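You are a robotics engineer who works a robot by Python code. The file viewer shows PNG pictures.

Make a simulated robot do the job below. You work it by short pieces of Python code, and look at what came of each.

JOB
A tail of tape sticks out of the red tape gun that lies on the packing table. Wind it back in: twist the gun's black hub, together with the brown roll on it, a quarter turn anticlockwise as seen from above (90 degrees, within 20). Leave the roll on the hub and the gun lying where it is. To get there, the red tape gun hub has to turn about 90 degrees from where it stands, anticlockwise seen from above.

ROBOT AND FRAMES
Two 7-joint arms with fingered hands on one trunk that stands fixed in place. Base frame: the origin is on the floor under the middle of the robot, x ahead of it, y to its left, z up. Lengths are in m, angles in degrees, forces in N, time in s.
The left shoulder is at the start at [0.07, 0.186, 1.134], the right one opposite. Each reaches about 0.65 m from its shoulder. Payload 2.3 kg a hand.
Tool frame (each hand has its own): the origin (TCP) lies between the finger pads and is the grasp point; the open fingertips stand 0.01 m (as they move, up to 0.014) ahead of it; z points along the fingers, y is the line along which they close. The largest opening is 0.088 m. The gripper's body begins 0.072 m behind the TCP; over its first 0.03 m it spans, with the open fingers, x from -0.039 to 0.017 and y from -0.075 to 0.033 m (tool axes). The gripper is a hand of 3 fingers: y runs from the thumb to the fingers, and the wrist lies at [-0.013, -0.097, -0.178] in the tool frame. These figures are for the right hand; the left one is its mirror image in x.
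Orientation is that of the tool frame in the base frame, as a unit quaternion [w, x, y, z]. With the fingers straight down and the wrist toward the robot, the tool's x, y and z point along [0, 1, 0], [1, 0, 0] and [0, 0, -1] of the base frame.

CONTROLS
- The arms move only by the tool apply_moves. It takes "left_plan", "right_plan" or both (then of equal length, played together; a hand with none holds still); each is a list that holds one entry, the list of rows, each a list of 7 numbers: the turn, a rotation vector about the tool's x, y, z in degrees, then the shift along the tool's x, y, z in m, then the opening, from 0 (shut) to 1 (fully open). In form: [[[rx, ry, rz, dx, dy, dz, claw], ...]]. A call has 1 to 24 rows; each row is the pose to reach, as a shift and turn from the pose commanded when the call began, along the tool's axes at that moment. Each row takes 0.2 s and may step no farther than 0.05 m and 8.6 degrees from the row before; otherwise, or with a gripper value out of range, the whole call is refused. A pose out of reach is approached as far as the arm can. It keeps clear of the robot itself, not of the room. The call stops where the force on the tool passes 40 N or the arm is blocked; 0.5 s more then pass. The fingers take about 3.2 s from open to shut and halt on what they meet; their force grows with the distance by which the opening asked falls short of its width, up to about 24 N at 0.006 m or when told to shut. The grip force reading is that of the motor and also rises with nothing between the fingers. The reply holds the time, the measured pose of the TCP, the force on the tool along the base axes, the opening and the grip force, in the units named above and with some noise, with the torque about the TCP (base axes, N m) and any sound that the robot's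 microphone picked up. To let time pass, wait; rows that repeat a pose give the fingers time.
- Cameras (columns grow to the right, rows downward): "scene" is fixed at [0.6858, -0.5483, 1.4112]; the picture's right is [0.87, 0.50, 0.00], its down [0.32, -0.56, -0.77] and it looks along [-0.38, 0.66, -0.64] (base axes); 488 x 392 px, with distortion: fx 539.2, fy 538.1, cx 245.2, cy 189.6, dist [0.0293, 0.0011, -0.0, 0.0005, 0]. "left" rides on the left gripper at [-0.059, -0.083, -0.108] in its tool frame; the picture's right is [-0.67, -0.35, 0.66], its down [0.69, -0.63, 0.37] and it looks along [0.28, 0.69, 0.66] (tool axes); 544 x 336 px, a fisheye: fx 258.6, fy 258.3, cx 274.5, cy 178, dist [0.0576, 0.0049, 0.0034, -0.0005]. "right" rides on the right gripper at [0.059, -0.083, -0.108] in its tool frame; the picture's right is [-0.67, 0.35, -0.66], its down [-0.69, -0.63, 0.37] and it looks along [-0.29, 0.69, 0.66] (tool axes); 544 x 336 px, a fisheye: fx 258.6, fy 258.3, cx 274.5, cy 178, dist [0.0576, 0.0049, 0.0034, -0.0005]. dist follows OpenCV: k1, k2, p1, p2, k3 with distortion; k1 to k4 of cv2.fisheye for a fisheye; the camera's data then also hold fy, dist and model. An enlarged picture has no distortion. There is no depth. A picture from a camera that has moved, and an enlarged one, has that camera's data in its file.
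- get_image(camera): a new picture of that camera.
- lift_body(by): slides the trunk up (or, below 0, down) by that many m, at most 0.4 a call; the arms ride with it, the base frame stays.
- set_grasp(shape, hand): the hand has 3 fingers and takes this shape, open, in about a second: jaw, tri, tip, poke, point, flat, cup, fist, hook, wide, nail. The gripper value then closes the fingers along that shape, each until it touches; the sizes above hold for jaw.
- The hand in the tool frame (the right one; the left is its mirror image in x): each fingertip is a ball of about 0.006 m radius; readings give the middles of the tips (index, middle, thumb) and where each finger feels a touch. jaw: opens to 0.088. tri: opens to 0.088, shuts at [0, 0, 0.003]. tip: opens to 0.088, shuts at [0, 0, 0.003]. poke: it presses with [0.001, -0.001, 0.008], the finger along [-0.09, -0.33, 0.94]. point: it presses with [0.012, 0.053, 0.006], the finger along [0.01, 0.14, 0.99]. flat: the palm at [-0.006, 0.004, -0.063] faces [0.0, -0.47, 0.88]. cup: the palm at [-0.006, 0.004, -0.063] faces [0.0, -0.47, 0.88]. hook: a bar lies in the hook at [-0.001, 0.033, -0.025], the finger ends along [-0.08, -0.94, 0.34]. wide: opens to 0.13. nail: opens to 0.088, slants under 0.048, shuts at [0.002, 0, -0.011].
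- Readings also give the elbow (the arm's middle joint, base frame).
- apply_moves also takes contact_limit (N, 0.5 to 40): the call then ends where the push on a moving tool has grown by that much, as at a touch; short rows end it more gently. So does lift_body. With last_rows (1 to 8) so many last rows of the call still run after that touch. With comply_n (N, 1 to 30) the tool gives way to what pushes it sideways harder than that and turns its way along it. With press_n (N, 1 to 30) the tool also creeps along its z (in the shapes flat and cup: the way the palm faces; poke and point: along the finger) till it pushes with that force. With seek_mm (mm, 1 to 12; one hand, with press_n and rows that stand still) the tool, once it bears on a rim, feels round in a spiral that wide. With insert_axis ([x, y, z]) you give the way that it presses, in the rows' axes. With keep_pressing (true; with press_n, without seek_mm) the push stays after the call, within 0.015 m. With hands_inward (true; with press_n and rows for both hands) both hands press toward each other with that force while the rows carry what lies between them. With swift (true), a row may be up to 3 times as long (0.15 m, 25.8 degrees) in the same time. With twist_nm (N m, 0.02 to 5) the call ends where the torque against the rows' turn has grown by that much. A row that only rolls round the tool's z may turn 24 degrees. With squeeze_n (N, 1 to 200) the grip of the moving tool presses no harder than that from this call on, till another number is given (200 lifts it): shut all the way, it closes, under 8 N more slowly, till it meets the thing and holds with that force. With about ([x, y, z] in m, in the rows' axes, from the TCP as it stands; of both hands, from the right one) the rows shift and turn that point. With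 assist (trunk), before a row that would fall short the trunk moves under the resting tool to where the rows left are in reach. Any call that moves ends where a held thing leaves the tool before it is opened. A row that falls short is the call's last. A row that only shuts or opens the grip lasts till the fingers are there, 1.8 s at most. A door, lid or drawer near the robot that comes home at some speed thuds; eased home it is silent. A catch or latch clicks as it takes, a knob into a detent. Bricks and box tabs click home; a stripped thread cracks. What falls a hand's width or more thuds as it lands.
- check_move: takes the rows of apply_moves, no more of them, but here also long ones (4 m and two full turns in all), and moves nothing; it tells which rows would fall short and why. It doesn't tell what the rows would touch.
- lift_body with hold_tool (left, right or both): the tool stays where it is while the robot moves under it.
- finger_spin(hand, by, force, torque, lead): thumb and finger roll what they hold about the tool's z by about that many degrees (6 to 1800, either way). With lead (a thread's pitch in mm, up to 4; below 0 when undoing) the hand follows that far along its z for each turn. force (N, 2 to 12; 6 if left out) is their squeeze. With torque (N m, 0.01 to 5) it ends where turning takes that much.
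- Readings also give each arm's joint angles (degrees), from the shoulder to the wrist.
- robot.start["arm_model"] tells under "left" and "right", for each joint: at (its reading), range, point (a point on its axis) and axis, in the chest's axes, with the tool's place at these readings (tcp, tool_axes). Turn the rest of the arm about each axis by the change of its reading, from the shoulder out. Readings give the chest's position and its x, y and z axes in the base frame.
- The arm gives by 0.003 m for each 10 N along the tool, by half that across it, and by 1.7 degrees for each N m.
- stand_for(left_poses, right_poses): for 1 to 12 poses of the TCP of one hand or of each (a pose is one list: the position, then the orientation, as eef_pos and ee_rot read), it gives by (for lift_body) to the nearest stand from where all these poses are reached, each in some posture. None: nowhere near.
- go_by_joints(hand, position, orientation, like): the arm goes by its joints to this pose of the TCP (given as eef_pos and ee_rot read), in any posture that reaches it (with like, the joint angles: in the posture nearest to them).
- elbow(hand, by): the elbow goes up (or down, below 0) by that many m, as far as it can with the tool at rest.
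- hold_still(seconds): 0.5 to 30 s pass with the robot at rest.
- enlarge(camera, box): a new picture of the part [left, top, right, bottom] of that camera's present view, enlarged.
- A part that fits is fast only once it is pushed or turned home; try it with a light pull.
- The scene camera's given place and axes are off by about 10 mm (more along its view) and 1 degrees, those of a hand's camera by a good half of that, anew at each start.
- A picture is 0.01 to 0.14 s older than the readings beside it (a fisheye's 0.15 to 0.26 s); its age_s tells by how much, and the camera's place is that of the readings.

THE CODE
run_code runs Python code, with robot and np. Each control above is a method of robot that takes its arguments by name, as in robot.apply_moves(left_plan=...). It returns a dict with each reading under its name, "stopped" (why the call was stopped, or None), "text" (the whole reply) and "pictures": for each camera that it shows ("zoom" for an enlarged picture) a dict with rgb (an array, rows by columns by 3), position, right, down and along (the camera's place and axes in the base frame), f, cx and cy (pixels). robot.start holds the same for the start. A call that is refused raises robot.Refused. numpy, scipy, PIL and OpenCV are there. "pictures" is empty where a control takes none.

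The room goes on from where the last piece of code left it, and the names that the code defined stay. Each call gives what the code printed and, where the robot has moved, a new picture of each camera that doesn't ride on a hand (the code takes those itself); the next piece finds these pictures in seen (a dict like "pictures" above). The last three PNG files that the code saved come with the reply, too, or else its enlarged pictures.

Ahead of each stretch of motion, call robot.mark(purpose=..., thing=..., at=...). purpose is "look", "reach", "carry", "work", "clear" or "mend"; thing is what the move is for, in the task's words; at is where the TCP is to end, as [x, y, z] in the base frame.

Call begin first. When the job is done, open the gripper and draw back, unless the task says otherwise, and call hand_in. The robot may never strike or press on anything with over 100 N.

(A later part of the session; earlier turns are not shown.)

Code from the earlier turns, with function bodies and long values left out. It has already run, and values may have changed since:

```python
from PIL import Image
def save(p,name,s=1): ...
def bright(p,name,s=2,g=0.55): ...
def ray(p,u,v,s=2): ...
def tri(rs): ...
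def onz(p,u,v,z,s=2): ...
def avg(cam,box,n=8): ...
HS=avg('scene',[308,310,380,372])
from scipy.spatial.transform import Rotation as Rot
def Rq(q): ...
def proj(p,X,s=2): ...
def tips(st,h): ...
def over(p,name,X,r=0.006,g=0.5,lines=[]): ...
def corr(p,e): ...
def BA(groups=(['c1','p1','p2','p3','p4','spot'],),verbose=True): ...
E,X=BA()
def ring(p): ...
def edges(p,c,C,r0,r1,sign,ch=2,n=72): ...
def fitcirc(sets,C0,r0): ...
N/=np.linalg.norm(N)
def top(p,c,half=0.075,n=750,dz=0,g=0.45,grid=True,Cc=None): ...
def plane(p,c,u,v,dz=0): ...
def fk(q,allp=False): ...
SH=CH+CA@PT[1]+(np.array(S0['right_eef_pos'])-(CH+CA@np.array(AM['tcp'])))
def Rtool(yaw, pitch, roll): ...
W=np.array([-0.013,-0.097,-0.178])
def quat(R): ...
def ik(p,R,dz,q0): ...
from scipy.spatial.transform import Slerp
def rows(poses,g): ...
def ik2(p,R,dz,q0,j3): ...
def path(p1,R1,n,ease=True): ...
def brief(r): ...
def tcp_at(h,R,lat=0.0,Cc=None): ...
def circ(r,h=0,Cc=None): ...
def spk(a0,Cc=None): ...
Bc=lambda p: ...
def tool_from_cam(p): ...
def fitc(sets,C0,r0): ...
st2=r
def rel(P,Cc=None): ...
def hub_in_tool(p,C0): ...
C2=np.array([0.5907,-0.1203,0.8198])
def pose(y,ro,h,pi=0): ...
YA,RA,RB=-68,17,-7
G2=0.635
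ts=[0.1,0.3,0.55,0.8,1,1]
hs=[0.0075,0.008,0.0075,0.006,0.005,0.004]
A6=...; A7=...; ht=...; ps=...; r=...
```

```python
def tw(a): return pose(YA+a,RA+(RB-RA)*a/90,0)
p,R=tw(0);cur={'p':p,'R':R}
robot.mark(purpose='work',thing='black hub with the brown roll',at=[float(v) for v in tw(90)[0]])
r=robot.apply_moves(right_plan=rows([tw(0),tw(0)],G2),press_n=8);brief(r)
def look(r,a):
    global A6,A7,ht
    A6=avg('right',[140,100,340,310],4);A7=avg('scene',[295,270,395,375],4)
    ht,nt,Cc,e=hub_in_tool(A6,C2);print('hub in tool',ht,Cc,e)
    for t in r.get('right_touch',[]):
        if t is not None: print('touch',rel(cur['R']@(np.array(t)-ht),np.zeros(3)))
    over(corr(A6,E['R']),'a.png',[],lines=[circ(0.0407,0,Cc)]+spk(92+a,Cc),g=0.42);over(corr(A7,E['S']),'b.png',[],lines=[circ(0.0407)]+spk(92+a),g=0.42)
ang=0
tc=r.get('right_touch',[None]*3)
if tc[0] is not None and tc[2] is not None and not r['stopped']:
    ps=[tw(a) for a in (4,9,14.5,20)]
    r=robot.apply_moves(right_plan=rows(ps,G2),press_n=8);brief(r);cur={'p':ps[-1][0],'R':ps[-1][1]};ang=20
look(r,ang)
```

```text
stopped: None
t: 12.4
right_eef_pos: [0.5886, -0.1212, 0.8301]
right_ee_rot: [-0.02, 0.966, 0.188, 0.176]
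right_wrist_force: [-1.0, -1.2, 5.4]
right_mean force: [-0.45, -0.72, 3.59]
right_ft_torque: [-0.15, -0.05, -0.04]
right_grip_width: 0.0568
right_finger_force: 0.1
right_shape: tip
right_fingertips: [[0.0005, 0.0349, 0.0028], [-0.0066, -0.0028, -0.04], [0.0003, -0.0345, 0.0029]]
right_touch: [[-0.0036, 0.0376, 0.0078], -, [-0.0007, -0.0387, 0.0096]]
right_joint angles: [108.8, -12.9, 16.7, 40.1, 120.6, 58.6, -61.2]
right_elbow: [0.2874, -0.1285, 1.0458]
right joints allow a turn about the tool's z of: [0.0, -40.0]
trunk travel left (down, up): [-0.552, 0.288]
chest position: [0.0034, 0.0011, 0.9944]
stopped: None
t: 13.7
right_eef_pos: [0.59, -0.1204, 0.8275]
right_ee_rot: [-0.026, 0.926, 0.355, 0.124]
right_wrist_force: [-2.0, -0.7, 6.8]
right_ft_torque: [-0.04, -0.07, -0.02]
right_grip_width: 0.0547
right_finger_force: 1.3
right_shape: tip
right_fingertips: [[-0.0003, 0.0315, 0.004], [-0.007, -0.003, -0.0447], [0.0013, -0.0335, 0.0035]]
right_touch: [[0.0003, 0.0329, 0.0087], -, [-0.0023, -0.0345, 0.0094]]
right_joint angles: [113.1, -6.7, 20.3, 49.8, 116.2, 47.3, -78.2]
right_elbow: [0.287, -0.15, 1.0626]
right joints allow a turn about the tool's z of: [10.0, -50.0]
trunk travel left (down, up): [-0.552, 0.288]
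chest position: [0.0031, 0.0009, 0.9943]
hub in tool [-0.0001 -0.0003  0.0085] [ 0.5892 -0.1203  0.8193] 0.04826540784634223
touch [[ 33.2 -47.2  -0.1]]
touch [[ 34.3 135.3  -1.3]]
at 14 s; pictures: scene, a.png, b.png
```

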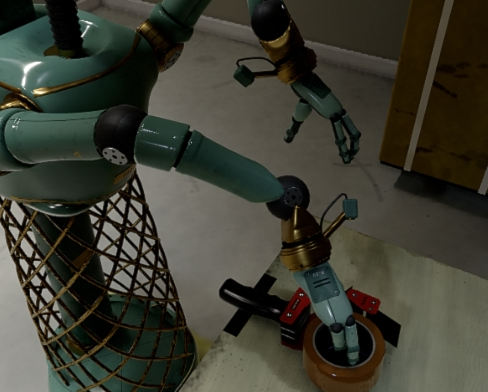

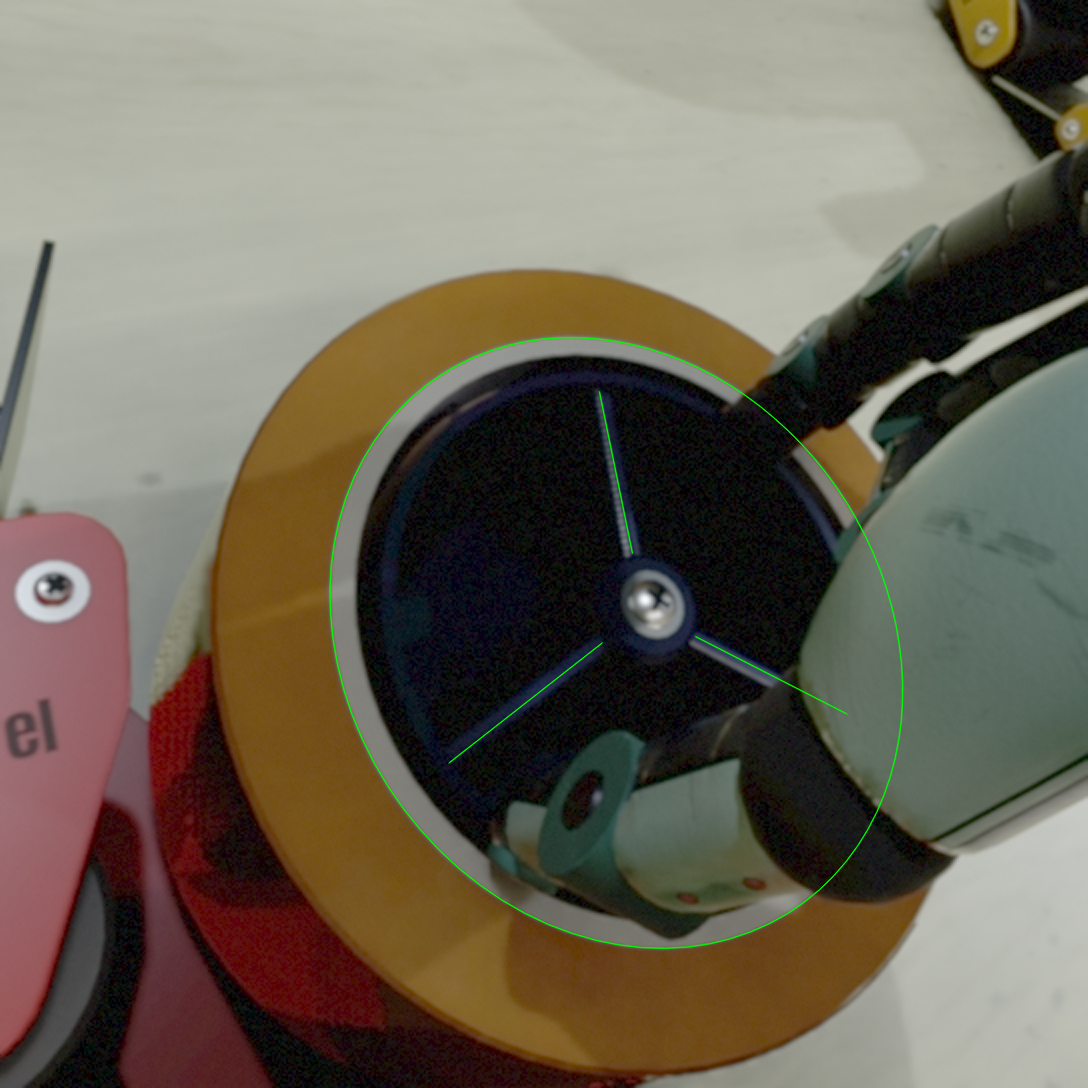

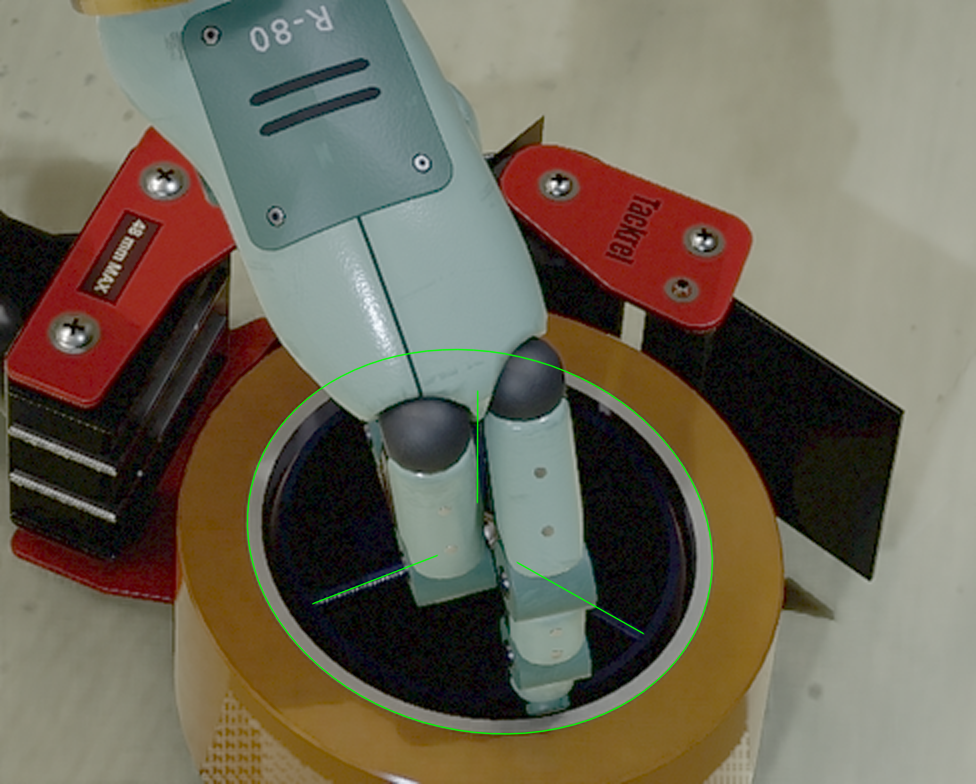

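```python
ps=[tw(a) for a in (25,31,37.5,44,50.5,57,63.5,70,76,82,87,90)]
c=robot.check_move(right_plan=rows(ps,G2));print(c['text'].split('\n')[0])
if 'every row' in c['text']:
    robot.mark(purpose='work',thing='black hub with the brown roll',at=[float(v) for v in tw(90)[0]])
    r=robot.apply_moves(right_plan=rows(ps,G2),press_n=8);brief(r);cur={'p':ps[-1][0],'R':ps[-1][1]}
    print(np.degrees(Rot.from_matrix(Rq(r['right_ee_rot'])@cur['R'].T).as_rotvec()))
    look(r,90)
```

```text
every row is in reach
stopped: None
t: 16.5
right_eef_pos: [0.5914, -0.1192, 0.8276]
right_ee_rot: [0.075, 0.559, 0.825, -0.014]
right_wrist_force: [-1.4, 1.1, 8.0]
right_ft_torque: [-0.02, -0.01, 0.01]
right_grip_width: 0.0519
right_finger_force: 1.0
right_shape: tip
right_fingertips: [[0.0003, 0.0329, 0.0037], [-0.007, -0.0026, -0.0419], [-0.0004, -0.0343, 0.0022]]
right_touch: [[0.0007, 0.0319, 0.0081], -, [0.0009, -0.0343, 0.0079]]
right_joint angles: [107.1, 13.2, 47.7, 51.1, 112.7, 34.2, -168.9]
right_elbow: [0.2906, -0.2231, 1.0457]
right joints allow a turn about the tool's z of: [60.0, 0.0]
trunk travel left (down, up): [-0.552, 0.288]
chest position: [0.002, 0.0006, 0.9936]
[ 0.2316 -0.1873 -0.0245]
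hub in tool [-0.0002 -0.0006  0.0077] [ 0.593  -0.1216  0.8209] 0.06376743032799824
touch [[32.5 23.4 -0.5]]
touch [[  33.7 -159.7   -0.4]]
at 17 s; pictures: scene, a.png, b.png
```

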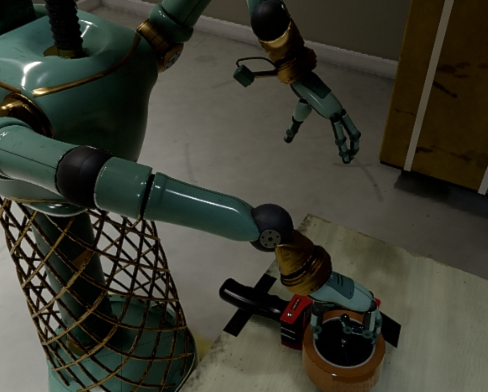

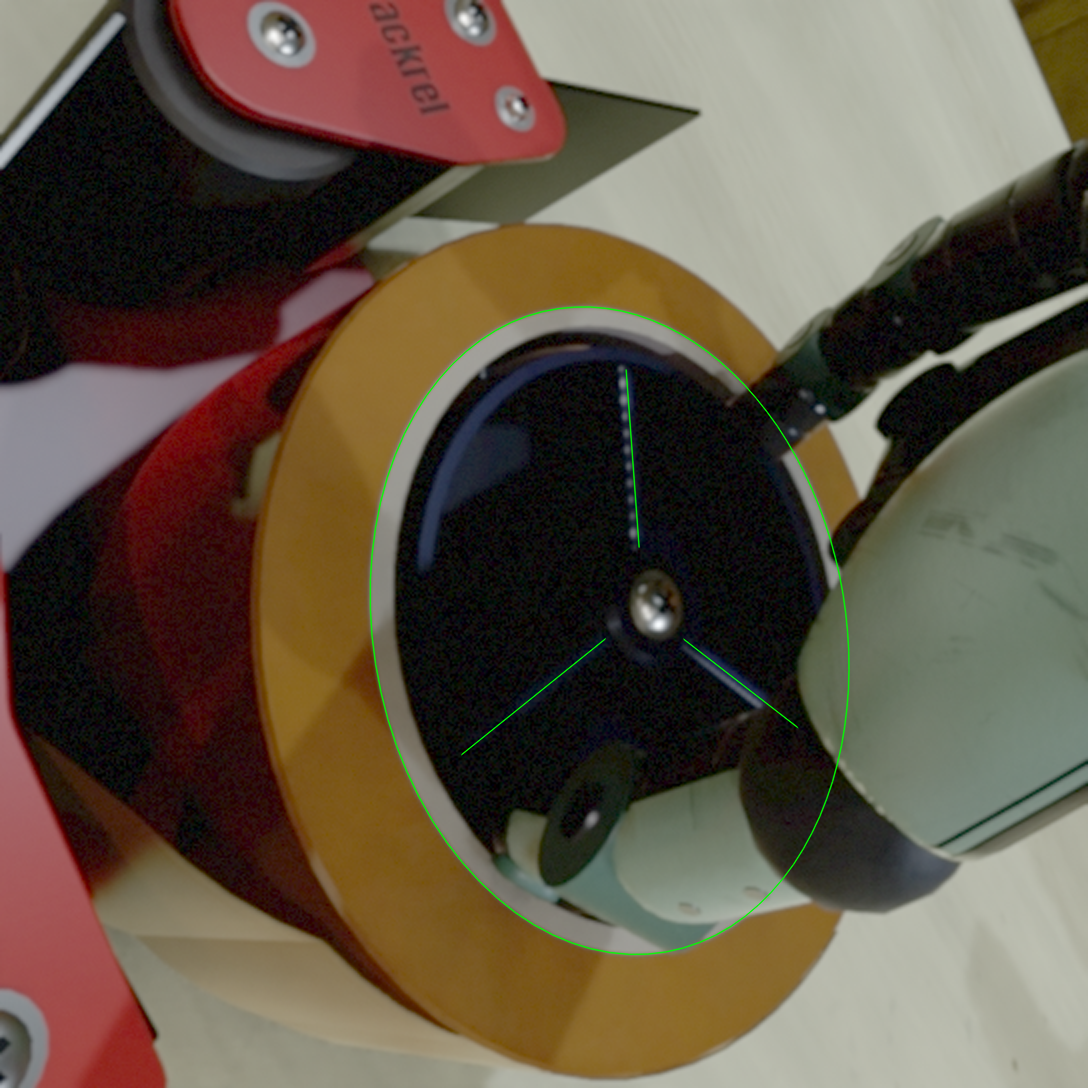

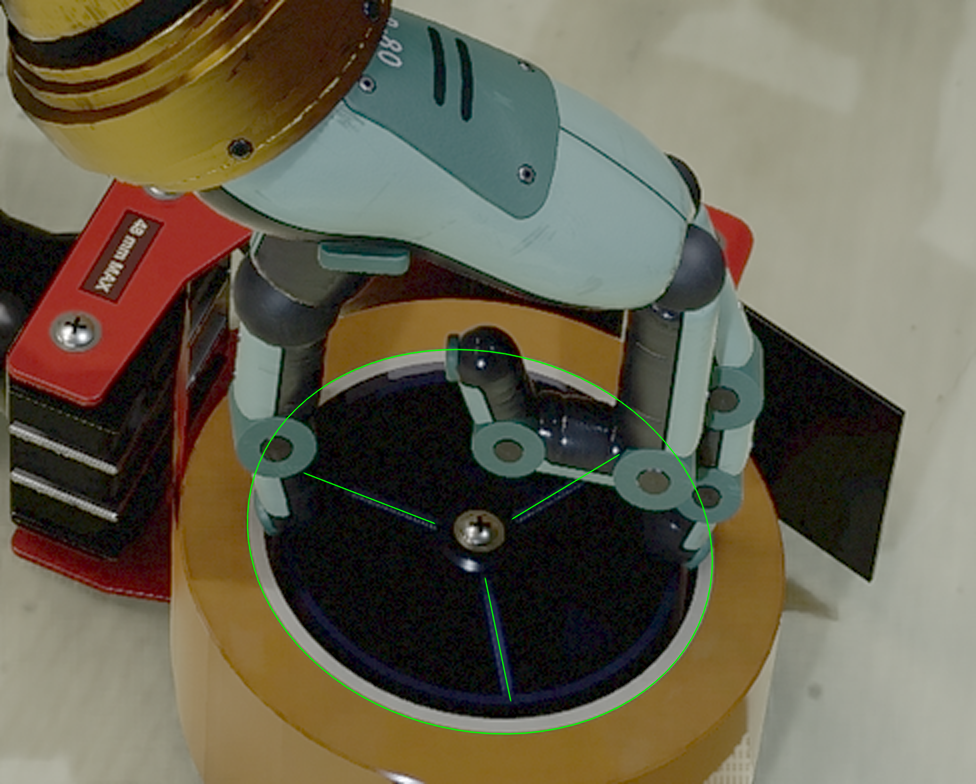

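```python
p0,R0_=cur['p'],cur['R']
Re=Rtool(5,4,0);sl=Slerp([0,1],Rot.from_matrix([R0_,Re]))
back=np.array([-0.09,-0.07,0])
spec=[(0.005,0),(0.016,0),(0.035,0.04),(0.058,0.18),(0.08,0.42),(0.098,0.68),(0.11,0.9),(0.115,1)]
ps=[(p0+h*N+t*back,sl(t).as_matrix()) for h,t in spec]
rw=rows(ps,[G2,G2,0.69,0.76,0.83,0.9,0.96,1.0])
c=robot.check_move(right_plan=rw);print(c['text'])
if 'every row' in c['text']:
    robot.mark(purpose='clear',thing='black hub of the red tape gun',at=[float(v) for v in ps[-1][0]])
    r=robot.apply_moves(right_plan=rw);brief(r);cur={'p':ps[-1][0],'R':ps[-1][1]}
    HS2=avg('scene',[308,310,380,372]);ZS2=avg('scene',[275,275,415,392],3);ZL2=avg('left',[355,20,500,160],6)
    Image.fromarray(np.hstack([top(HS,'S',0.05,g=.33,grid=False),top(HS2,'S',0.05,g=.33,grid=False)])).save('a.png')
    over(corr(ZS2,E['S']),'b.png',[X[k] for k in ('A','B','T1','T2','hub')],r=0.003,lines=[circ(0.0407)]+spk(182));bright(ZL2,'c.png',2,0.42)
```

```text
every row is in reach
right fingertips at the last pose, as now bent (base frame): [[0.525, -0.187, 0.94], [0.485, -0.197, 0.979], [0.459, -0.193, 0.932]]
stopped: None
t: 19.1
right_eef_pos: [0.4911, -0.1898, 0.9392]
right_ee_rot: [0.046, 0.674, 0.735, 0.047]
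right_wrist_force: [-1.2, 0.5, 0.1]
right_ft_torque: [-0.01, 0.02, 0.03]
right_grip_width: 0.0833
right_finger_force: 0.0
right_shape: tip
right_fingertips: [[0.0002, 0.0482, 0.0013], [-0.0071, -0.0024, -0.0405], [0.0002, -0.05, 0.0009]]
right_joint angles: [149.9, 34.6, 30.2, 99.8, 101.1, 35.7, -131.9]
right_elbow: [0.1848, -0.307, 1.1539]
right joints allow a turn about the tool's z of: [110.0, -20.0]
trunk travel left (down, up): [-0.552, 0.288]
chest position: [0.0041, -0.0018, 0.994]
at 19 s; pictures: scene, a.png, b.png, c.png
```

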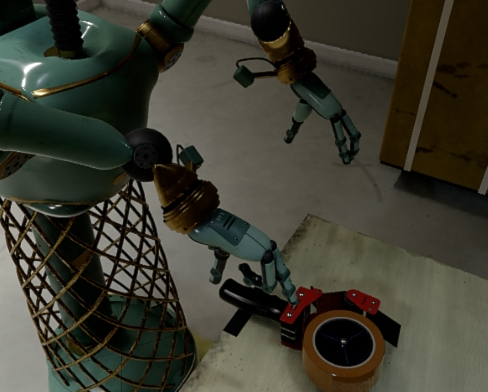

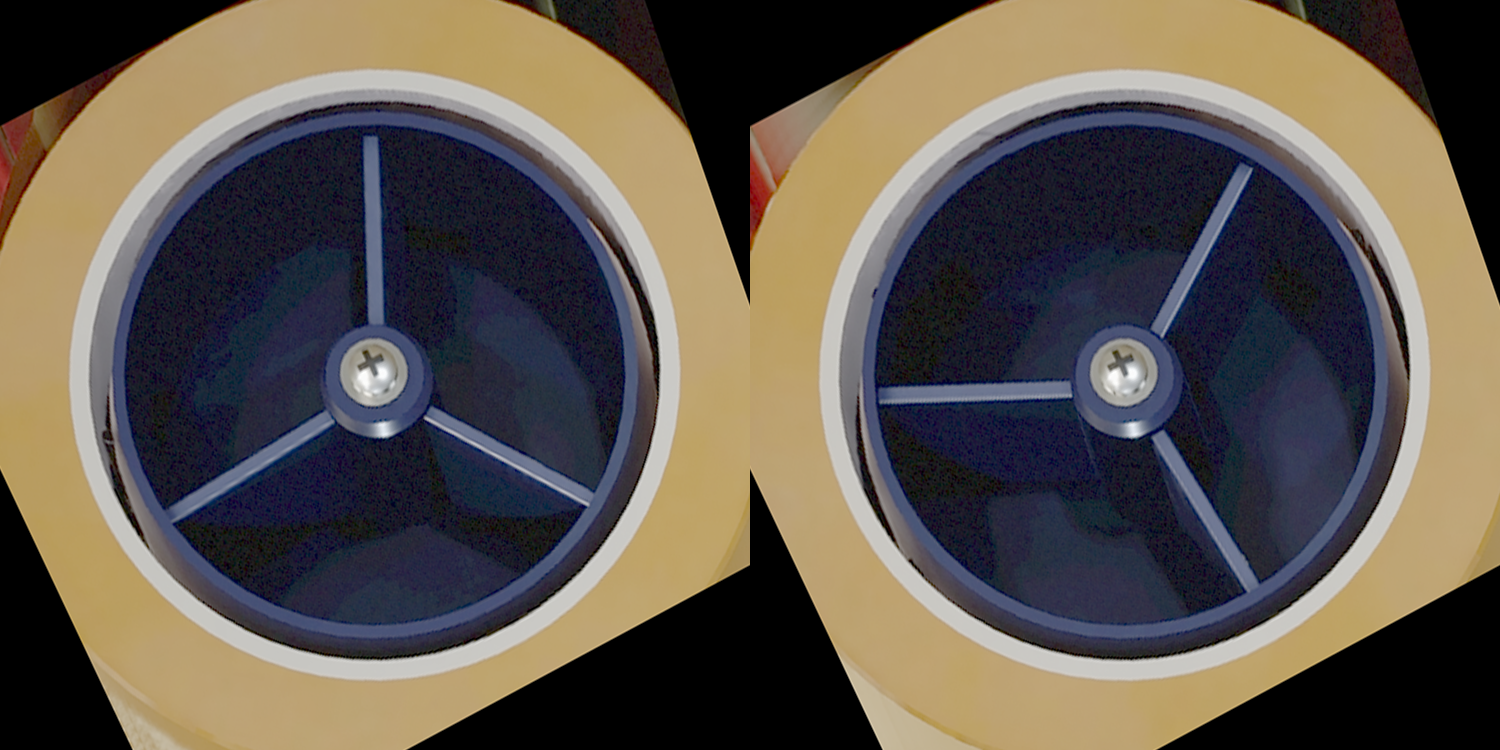

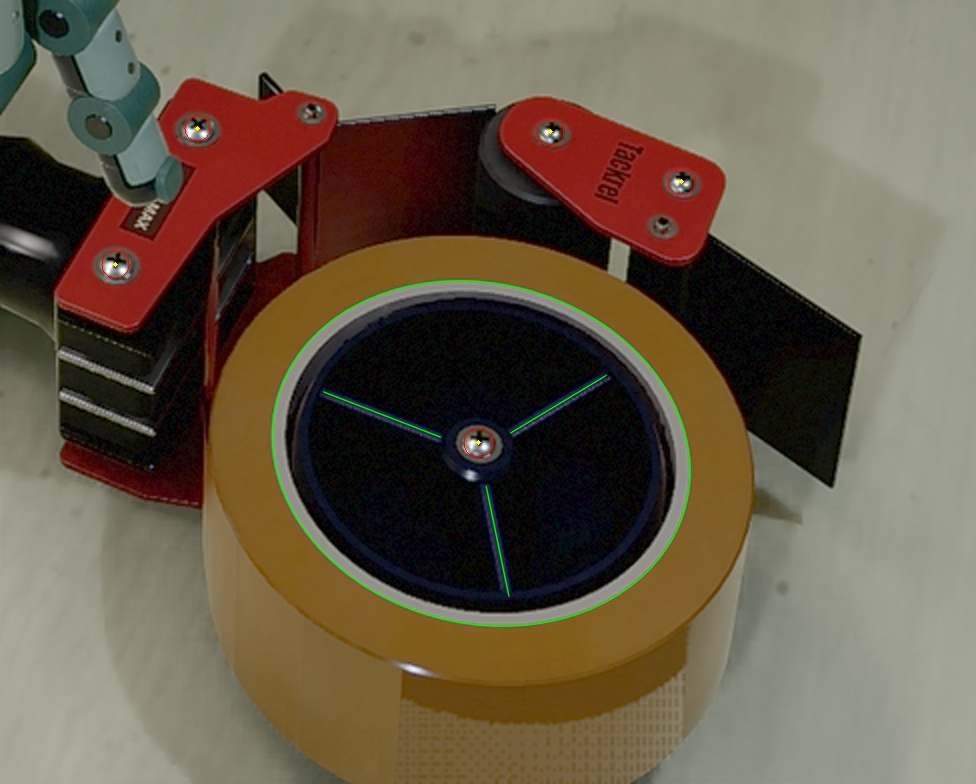

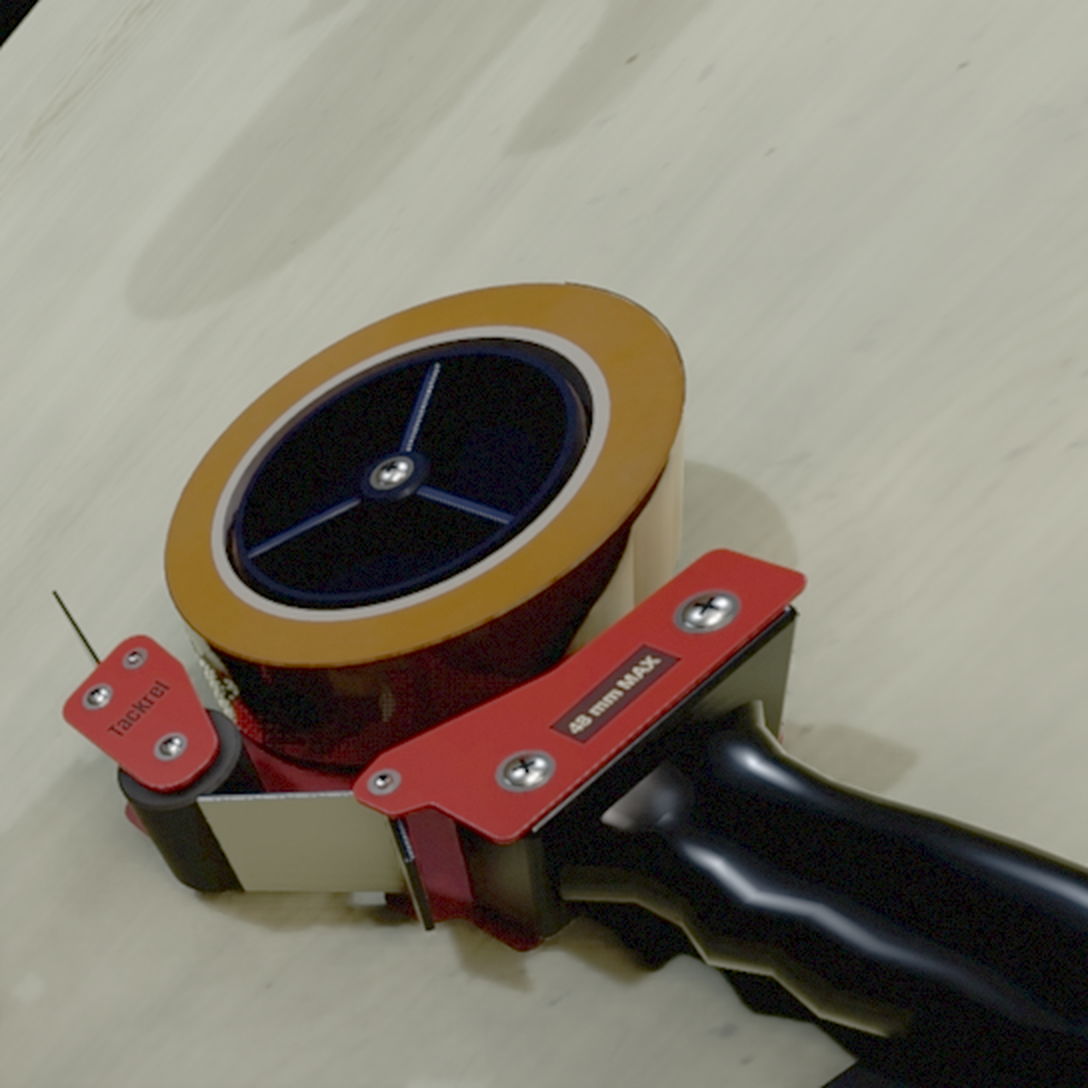

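Request:
hand_in()

```text
Handed in.
```

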